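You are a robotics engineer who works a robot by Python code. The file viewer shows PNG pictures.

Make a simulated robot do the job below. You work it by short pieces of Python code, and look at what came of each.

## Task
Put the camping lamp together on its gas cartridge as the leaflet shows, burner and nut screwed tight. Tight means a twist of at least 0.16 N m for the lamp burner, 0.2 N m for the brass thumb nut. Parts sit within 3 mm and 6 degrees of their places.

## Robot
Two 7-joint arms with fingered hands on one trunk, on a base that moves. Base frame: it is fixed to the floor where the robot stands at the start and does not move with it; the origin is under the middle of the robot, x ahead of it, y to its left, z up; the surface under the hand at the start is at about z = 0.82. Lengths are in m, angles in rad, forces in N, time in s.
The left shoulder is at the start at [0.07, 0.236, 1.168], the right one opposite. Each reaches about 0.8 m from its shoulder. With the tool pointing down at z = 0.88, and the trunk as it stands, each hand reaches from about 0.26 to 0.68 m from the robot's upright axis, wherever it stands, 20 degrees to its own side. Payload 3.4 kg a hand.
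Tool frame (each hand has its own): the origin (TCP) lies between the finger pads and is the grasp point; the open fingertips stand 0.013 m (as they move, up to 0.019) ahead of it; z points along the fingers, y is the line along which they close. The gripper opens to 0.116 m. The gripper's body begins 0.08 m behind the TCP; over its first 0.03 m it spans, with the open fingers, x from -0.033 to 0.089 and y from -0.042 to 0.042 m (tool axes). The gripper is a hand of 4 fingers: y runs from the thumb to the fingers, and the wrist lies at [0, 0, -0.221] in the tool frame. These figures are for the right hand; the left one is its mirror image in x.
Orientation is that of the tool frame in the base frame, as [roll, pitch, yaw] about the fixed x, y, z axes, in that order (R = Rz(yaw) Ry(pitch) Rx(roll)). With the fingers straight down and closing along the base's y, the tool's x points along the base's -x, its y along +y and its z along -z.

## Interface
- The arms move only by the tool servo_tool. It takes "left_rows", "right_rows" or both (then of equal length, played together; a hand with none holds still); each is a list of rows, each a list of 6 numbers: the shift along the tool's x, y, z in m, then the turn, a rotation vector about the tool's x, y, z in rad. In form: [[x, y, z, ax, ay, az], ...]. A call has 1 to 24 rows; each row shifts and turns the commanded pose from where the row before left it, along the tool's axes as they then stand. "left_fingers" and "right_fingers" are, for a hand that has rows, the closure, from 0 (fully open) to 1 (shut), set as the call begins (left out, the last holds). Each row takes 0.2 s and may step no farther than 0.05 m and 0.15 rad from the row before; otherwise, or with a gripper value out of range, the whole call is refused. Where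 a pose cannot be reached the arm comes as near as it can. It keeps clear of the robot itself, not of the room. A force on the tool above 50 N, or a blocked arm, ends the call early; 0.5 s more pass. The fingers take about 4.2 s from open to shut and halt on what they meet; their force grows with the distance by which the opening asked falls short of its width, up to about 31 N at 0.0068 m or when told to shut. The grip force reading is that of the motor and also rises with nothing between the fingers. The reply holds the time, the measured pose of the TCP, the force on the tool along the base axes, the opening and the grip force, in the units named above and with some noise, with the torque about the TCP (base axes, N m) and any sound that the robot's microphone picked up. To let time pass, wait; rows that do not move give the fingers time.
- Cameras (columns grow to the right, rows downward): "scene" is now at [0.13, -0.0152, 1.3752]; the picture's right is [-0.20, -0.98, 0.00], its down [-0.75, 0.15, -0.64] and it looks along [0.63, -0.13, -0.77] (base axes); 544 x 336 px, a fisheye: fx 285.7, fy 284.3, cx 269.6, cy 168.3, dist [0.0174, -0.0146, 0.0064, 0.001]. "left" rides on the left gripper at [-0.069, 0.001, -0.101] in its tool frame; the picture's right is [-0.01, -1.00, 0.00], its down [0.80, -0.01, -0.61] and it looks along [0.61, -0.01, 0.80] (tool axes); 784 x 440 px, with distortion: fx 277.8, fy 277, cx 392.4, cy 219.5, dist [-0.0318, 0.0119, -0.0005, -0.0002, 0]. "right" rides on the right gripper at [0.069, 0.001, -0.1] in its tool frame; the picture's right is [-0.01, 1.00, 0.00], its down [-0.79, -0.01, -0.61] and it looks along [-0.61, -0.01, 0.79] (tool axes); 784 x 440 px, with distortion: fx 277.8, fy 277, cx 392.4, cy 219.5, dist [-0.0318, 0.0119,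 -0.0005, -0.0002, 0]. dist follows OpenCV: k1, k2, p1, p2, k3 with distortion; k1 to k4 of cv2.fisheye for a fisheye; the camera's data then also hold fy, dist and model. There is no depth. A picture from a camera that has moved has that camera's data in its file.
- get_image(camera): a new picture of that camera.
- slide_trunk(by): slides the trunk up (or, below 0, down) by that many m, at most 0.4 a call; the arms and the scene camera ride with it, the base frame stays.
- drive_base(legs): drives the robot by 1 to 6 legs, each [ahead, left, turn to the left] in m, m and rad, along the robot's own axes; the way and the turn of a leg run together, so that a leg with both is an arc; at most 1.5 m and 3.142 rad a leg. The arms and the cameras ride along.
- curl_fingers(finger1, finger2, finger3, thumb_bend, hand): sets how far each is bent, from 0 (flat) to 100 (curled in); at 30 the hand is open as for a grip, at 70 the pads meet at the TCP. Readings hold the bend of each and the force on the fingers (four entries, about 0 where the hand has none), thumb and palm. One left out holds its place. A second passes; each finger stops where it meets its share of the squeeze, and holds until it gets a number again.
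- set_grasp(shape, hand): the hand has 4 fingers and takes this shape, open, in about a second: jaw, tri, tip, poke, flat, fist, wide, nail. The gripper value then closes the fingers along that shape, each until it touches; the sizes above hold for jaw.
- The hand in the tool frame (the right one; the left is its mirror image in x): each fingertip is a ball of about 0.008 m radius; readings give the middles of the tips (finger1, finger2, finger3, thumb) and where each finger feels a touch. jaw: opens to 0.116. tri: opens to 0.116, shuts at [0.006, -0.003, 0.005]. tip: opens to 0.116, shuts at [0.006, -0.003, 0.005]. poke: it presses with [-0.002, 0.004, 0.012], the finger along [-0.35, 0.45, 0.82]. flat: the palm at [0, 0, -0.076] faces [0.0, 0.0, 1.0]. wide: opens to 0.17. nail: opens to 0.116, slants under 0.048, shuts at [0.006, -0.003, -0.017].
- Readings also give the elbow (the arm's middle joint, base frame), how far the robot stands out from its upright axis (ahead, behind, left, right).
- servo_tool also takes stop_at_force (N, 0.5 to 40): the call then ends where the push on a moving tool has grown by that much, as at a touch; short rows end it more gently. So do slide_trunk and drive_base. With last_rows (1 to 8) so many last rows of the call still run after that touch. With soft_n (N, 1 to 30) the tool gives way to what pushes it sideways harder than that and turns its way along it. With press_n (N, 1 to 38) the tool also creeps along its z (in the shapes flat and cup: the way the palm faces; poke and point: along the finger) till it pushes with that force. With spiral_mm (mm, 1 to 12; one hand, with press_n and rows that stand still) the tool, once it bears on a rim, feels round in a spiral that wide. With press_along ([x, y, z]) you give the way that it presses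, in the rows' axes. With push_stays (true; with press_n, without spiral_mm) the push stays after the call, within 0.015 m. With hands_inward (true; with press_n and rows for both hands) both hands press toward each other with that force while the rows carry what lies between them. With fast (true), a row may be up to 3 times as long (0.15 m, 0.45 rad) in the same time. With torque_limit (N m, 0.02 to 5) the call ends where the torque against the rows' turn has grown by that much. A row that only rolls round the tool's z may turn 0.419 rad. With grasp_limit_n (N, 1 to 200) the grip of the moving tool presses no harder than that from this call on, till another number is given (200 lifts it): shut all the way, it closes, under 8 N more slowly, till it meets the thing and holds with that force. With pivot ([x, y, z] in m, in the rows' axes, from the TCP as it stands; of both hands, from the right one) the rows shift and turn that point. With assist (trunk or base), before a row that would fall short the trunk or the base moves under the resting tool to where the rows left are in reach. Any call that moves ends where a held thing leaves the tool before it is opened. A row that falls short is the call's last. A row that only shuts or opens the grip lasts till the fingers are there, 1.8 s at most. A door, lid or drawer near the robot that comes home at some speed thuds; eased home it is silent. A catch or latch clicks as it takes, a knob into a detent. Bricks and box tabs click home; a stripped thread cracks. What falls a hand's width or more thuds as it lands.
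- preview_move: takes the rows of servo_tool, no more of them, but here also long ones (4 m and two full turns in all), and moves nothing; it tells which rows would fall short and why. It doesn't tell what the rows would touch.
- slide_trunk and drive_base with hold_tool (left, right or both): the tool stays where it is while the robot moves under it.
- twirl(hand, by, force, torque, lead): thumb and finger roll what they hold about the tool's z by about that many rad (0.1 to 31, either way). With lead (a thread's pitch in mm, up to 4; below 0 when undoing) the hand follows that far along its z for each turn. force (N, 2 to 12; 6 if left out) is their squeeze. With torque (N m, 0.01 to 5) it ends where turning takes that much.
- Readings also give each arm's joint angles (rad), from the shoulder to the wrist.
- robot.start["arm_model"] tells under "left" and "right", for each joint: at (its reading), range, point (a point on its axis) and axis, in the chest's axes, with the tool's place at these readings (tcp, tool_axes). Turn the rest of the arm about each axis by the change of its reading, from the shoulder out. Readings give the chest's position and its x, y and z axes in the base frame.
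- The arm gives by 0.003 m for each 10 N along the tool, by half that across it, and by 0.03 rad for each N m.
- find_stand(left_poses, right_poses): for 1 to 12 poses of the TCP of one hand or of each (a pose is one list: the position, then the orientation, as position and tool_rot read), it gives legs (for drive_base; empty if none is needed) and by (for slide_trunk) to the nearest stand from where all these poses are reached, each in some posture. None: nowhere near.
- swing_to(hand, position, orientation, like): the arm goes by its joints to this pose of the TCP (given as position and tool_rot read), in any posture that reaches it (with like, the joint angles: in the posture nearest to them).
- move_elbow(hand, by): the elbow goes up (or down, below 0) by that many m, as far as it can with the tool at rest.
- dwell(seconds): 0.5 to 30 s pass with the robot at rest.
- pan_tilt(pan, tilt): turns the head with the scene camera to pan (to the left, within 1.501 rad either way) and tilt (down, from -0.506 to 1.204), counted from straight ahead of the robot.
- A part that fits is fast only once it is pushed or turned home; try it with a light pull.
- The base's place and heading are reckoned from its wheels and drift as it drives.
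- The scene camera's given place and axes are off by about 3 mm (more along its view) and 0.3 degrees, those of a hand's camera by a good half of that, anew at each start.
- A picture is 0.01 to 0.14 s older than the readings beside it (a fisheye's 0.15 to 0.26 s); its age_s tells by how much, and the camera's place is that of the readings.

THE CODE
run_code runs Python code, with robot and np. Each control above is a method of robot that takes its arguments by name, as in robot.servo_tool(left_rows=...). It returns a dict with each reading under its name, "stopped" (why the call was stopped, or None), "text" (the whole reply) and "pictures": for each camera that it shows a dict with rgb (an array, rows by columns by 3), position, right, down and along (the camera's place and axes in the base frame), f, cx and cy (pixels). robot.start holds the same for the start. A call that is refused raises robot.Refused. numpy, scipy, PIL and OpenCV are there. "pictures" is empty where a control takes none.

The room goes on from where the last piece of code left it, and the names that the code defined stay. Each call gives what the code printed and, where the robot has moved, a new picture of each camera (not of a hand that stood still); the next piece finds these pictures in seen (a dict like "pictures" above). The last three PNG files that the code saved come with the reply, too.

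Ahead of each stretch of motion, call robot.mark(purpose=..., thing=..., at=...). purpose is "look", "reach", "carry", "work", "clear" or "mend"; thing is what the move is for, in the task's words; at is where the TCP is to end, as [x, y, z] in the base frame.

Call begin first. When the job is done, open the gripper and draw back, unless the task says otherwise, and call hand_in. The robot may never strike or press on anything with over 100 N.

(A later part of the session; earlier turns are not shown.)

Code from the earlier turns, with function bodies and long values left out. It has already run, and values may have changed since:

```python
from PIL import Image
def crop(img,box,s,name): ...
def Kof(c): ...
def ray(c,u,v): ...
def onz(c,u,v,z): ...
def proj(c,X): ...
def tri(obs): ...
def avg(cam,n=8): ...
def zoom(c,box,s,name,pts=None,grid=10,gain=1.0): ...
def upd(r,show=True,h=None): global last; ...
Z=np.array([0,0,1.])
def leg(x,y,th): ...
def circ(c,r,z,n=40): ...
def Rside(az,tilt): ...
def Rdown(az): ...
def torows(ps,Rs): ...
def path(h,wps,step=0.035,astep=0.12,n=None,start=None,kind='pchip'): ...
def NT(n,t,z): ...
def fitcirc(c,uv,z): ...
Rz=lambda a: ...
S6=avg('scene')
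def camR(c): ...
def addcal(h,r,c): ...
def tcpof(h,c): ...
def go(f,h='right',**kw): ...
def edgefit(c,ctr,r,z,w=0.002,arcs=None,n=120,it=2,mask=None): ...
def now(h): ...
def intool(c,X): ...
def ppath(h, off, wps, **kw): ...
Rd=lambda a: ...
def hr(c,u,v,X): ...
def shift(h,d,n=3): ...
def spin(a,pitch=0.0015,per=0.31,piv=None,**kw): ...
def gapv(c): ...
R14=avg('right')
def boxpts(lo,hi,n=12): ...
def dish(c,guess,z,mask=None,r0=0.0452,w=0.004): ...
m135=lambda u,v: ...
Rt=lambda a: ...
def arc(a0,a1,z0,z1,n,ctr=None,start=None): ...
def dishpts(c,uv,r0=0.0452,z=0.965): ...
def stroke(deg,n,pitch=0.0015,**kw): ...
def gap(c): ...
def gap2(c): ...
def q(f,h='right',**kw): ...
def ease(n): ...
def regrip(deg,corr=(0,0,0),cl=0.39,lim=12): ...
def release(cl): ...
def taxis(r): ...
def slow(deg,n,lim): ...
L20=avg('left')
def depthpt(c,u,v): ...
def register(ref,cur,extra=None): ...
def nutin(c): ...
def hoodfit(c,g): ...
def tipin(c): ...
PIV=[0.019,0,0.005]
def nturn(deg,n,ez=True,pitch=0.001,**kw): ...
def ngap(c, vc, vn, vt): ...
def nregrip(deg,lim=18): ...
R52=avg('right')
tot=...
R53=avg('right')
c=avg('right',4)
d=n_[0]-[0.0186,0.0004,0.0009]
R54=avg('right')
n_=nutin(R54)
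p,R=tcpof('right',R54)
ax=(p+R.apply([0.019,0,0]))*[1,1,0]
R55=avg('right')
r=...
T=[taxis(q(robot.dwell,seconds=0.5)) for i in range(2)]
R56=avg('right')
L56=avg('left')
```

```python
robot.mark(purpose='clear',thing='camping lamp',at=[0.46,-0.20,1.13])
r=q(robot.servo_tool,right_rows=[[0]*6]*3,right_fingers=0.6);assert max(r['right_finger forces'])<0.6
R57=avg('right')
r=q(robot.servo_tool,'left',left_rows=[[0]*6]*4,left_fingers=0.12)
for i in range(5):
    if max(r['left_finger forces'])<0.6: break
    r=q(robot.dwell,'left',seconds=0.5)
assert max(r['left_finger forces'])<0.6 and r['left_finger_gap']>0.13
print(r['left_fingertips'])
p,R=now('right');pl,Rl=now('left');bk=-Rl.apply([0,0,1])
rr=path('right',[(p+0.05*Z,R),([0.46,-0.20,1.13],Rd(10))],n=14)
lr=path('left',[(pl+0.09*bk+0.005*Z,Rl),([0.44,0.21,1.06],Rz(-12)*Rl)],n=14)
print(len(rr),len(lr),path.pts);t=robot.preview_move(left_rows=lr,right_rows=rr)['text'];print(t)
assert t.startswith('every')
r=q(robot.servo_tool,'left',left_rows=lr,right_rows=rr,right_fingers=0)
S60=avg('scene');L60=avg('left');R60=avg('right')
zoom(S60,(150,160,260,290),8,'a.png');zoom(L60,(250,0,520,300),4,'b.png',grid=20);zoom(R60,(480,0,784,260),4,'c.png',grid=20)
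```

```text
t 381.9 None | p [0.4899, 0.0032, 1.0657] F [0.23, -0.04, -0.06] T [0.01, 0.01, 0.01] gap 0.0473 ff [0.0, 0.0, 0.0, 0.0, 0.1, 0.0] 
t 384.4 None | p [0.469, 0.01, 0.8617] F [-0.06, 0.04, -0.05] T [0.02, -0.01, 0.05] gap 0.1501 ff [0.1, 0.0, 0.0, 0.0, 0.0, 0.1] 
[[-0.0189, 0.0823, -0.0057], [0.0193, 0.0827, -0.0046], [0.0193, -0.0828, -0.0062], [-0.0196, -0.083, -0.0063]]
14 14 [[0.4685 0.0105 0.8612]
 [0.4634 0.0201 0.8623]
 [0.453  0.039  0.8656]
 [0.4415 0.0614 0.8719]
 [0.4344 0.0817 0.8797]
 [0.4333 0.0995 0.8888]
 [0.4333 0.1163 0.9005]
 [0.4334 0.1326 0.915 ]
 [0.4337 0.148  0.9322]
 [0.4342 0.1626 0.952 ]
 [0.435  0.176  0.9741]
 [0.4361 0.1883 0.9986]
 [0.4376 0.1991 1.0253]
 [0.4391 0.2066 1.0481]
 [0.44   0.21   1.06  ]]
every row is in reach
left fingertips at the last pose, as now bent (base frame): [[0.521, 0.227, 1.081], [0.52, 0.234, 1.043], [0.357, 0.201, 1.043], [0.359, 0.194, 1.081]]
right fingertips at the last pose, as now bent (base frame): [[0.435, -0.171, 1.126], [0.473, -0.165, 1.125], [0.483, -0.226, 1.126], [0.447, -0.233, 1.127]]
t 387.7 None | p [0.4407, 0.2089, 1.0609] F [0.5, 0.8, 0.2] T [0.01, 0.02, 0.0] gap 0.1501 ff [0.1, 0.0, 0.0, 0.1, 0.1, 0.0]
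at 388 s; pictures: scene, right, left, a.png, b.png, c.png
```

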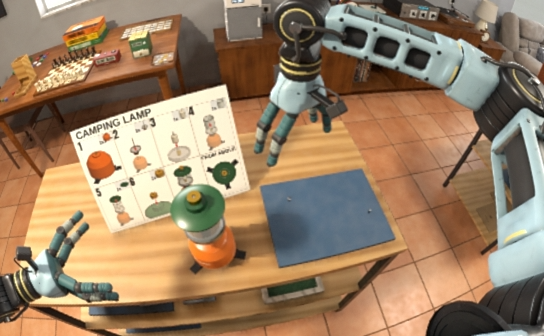

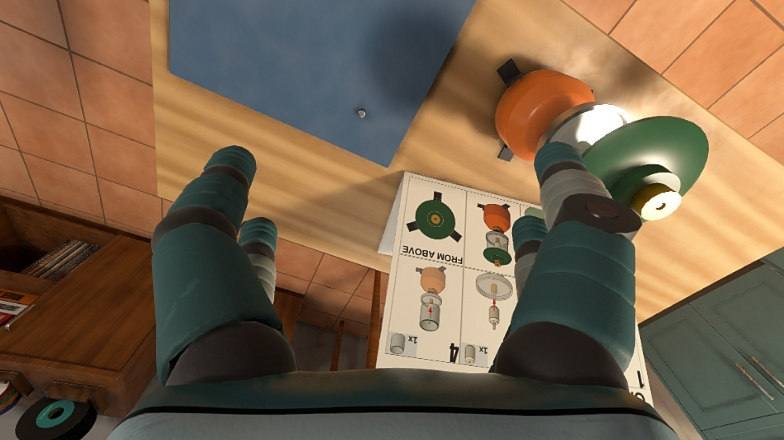

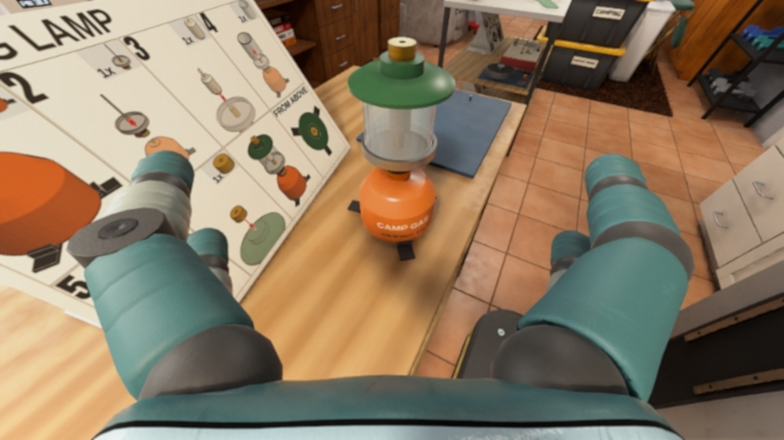

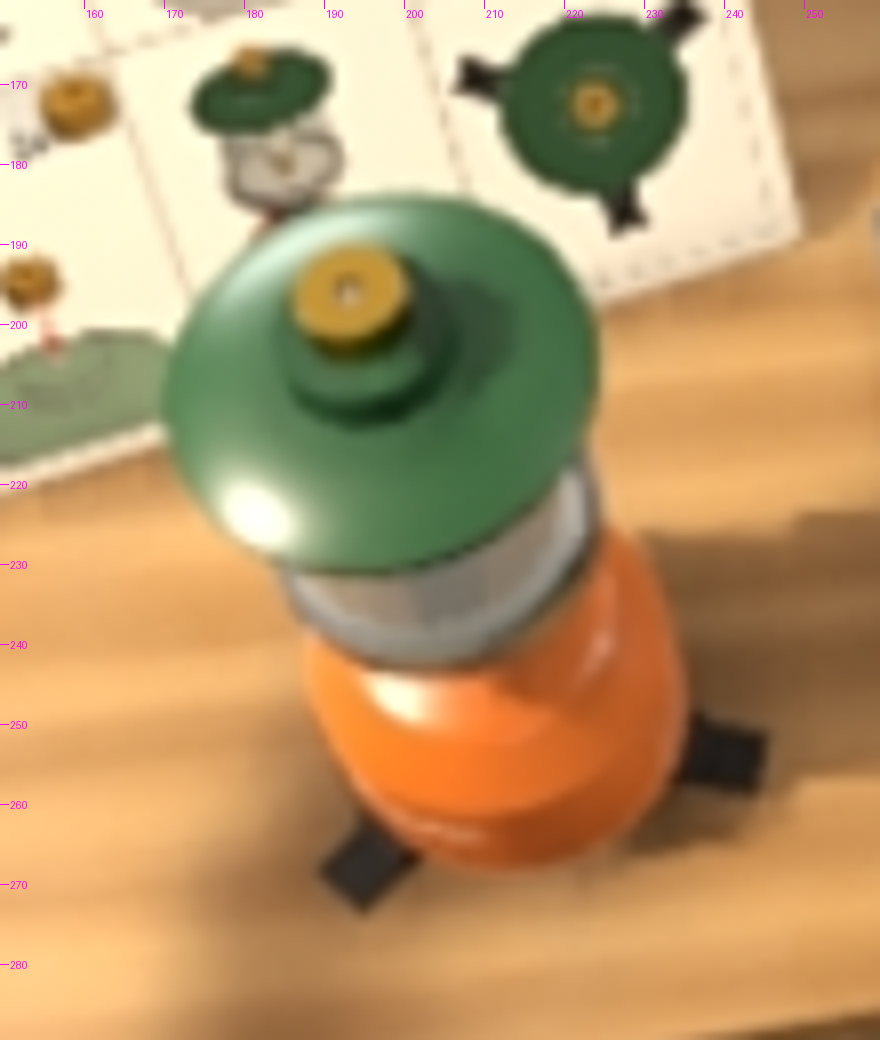

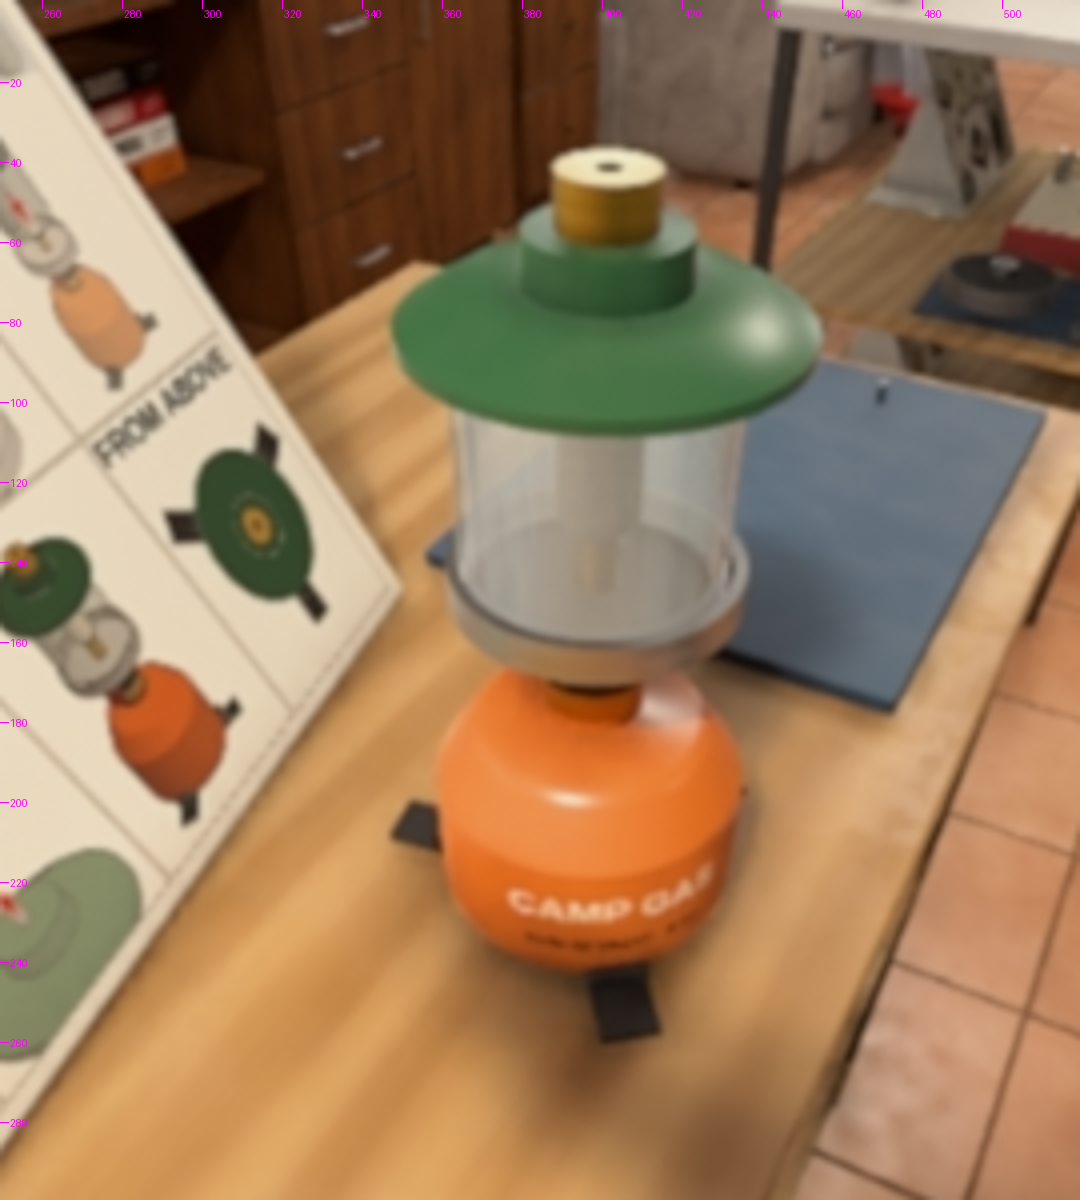

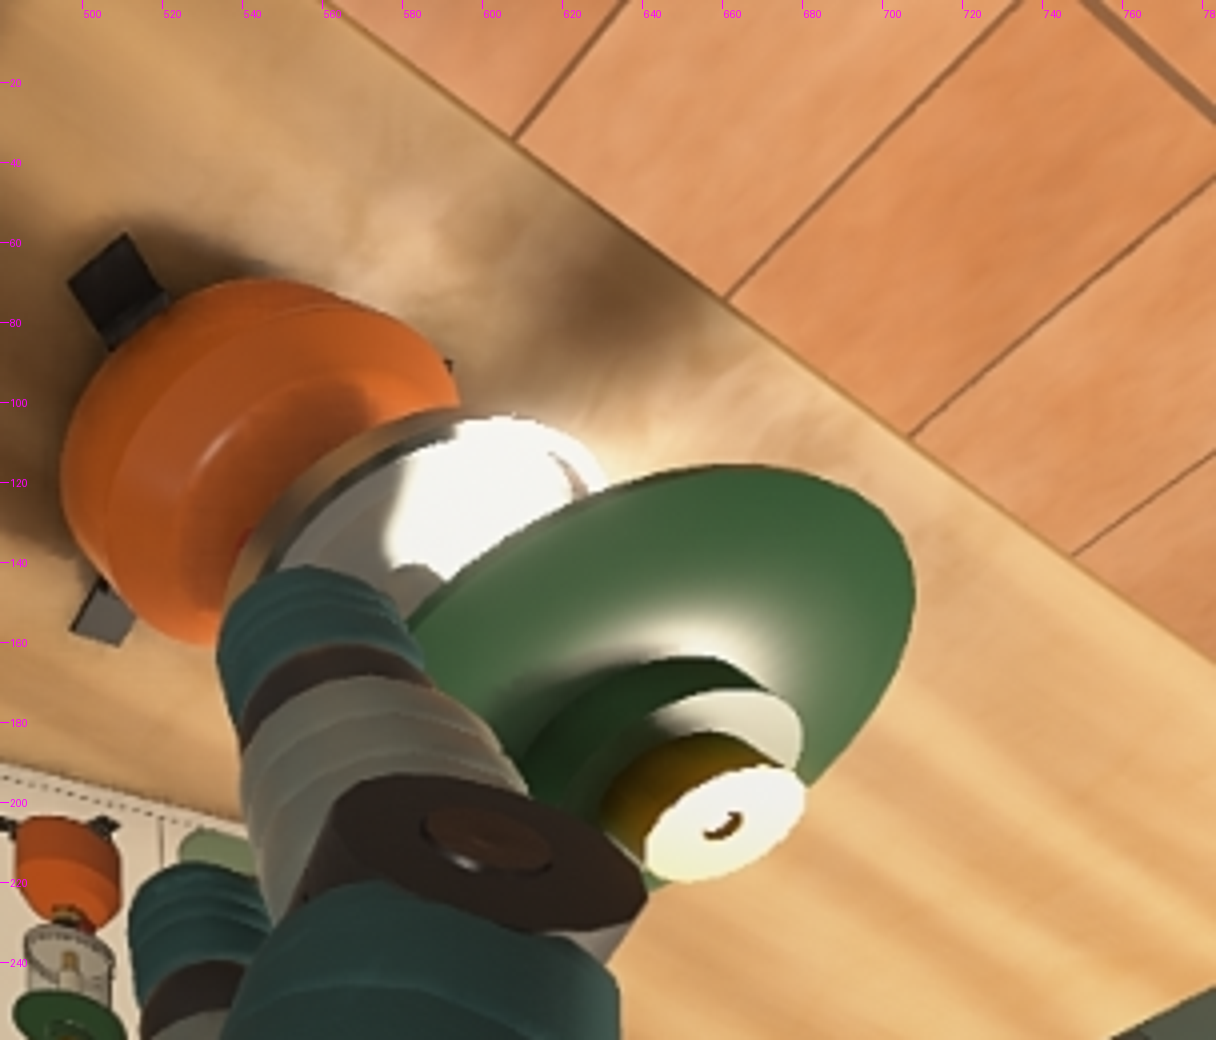

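```python
im=Image.fromarray(R14['rgb']).crop((50,210,230,350)).rotate(215,expand=True,resample=Image.BICUBIC);im.resize((im.width*5,im.height*5),Image.LANCZOS).save('a.png')
zoom(np.hstack([S6['rgb'][70:320,50:420],S60['rgb'][70:320,50:420]]),(0,0,740,250),2,'b.png',grid=100)
n3=tri([(L60,401.5,41.3),(R60,660,205.7)]);print('nut top',n3)
zoom(L60,(340,25,465,190),7,'c.png',proj(L60,np.vstack([circ(n3[0],rr,z,30) for rr,z in ((0.013,n3[0][2]),(0.021,n3[0][2]-0.013),(0.0452,0.9616))])))
```

```text
nut top (array([0.4725, 0.0056, 1.0642]), [np.float64(0.0016873769620381852), np.float64(0.0016873769620380748)])
at 388 s; pictures: a.png, b.png, c.png
```

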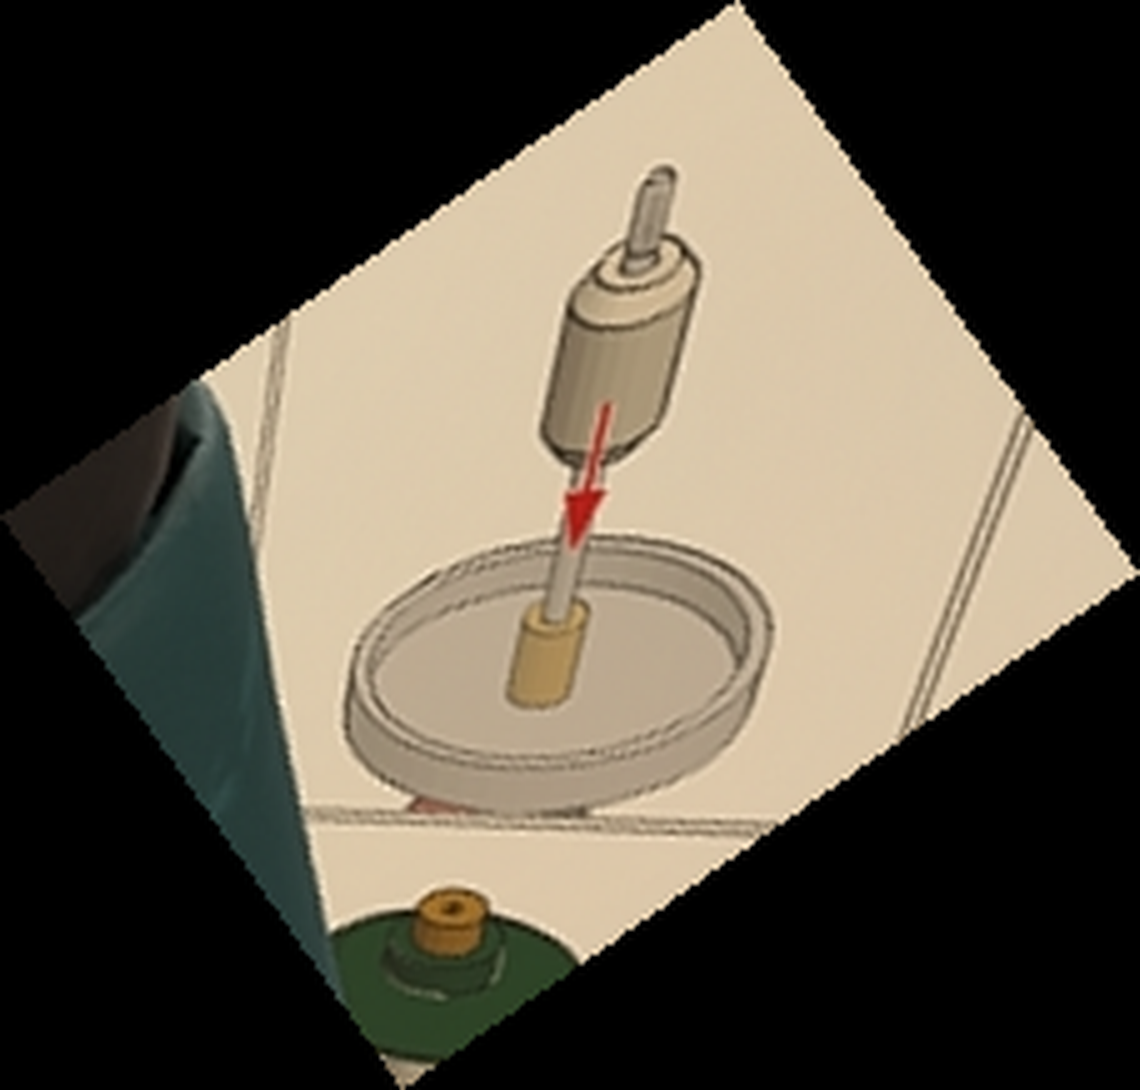

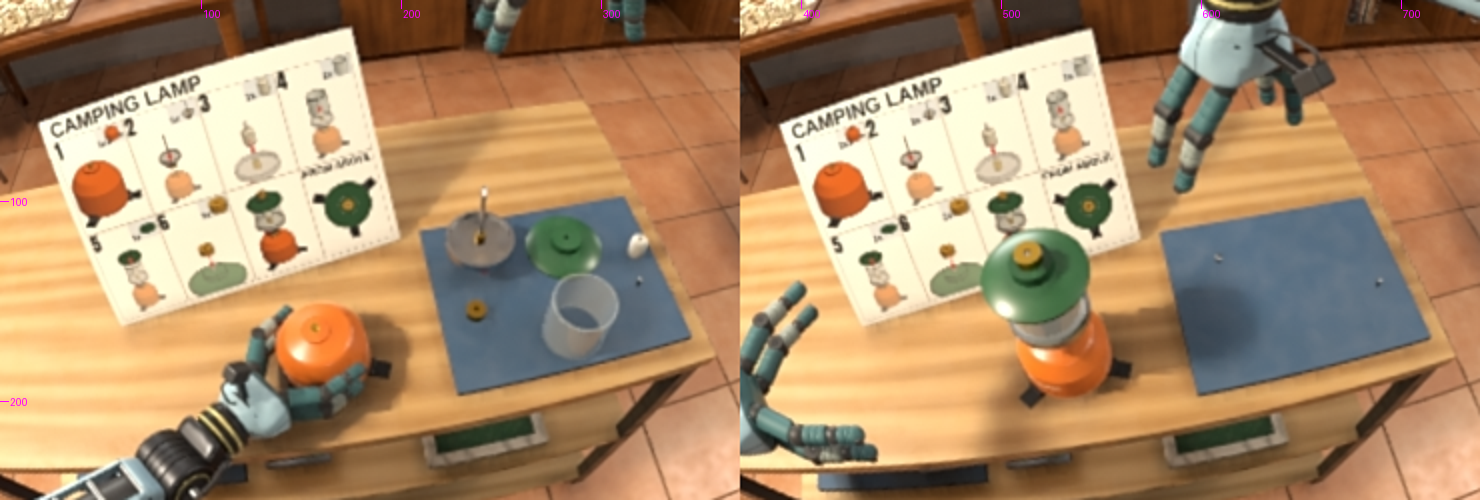

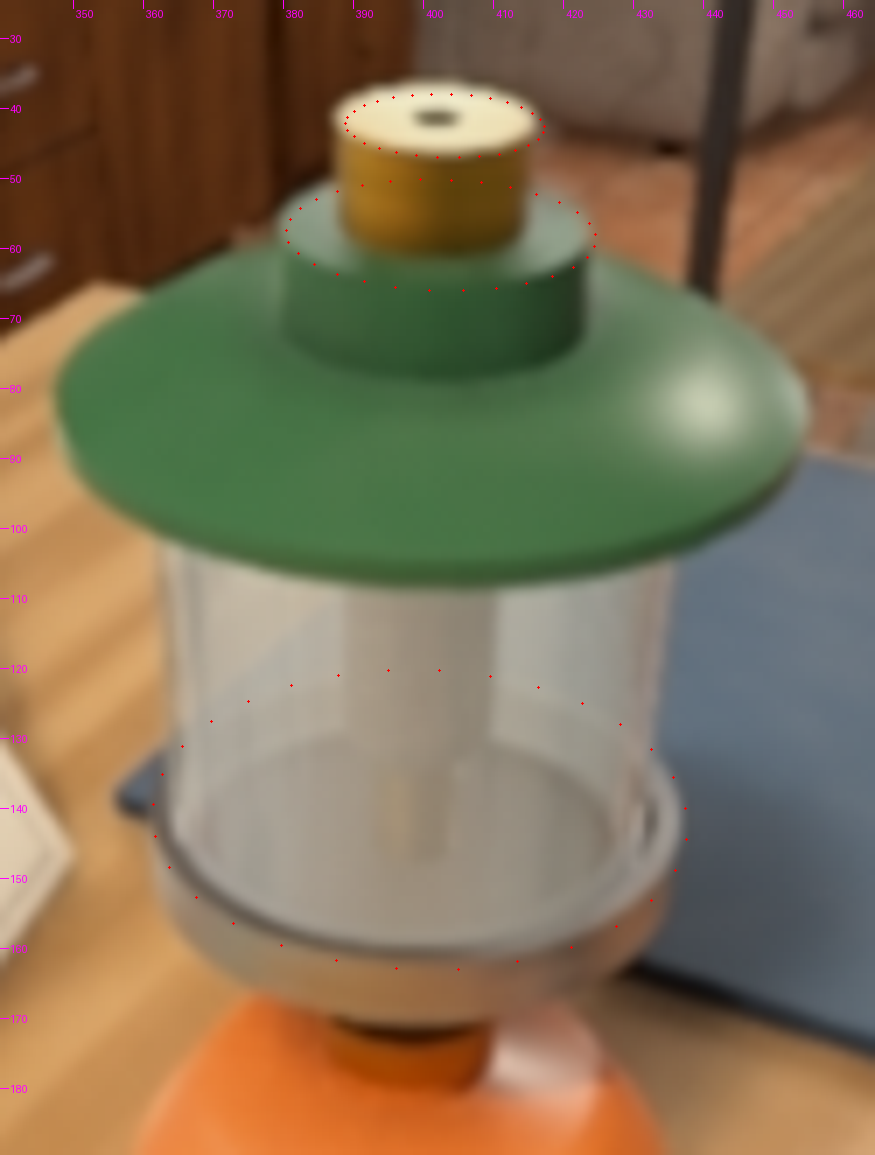

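Request:
hand_in()

```text
Handed in.
```

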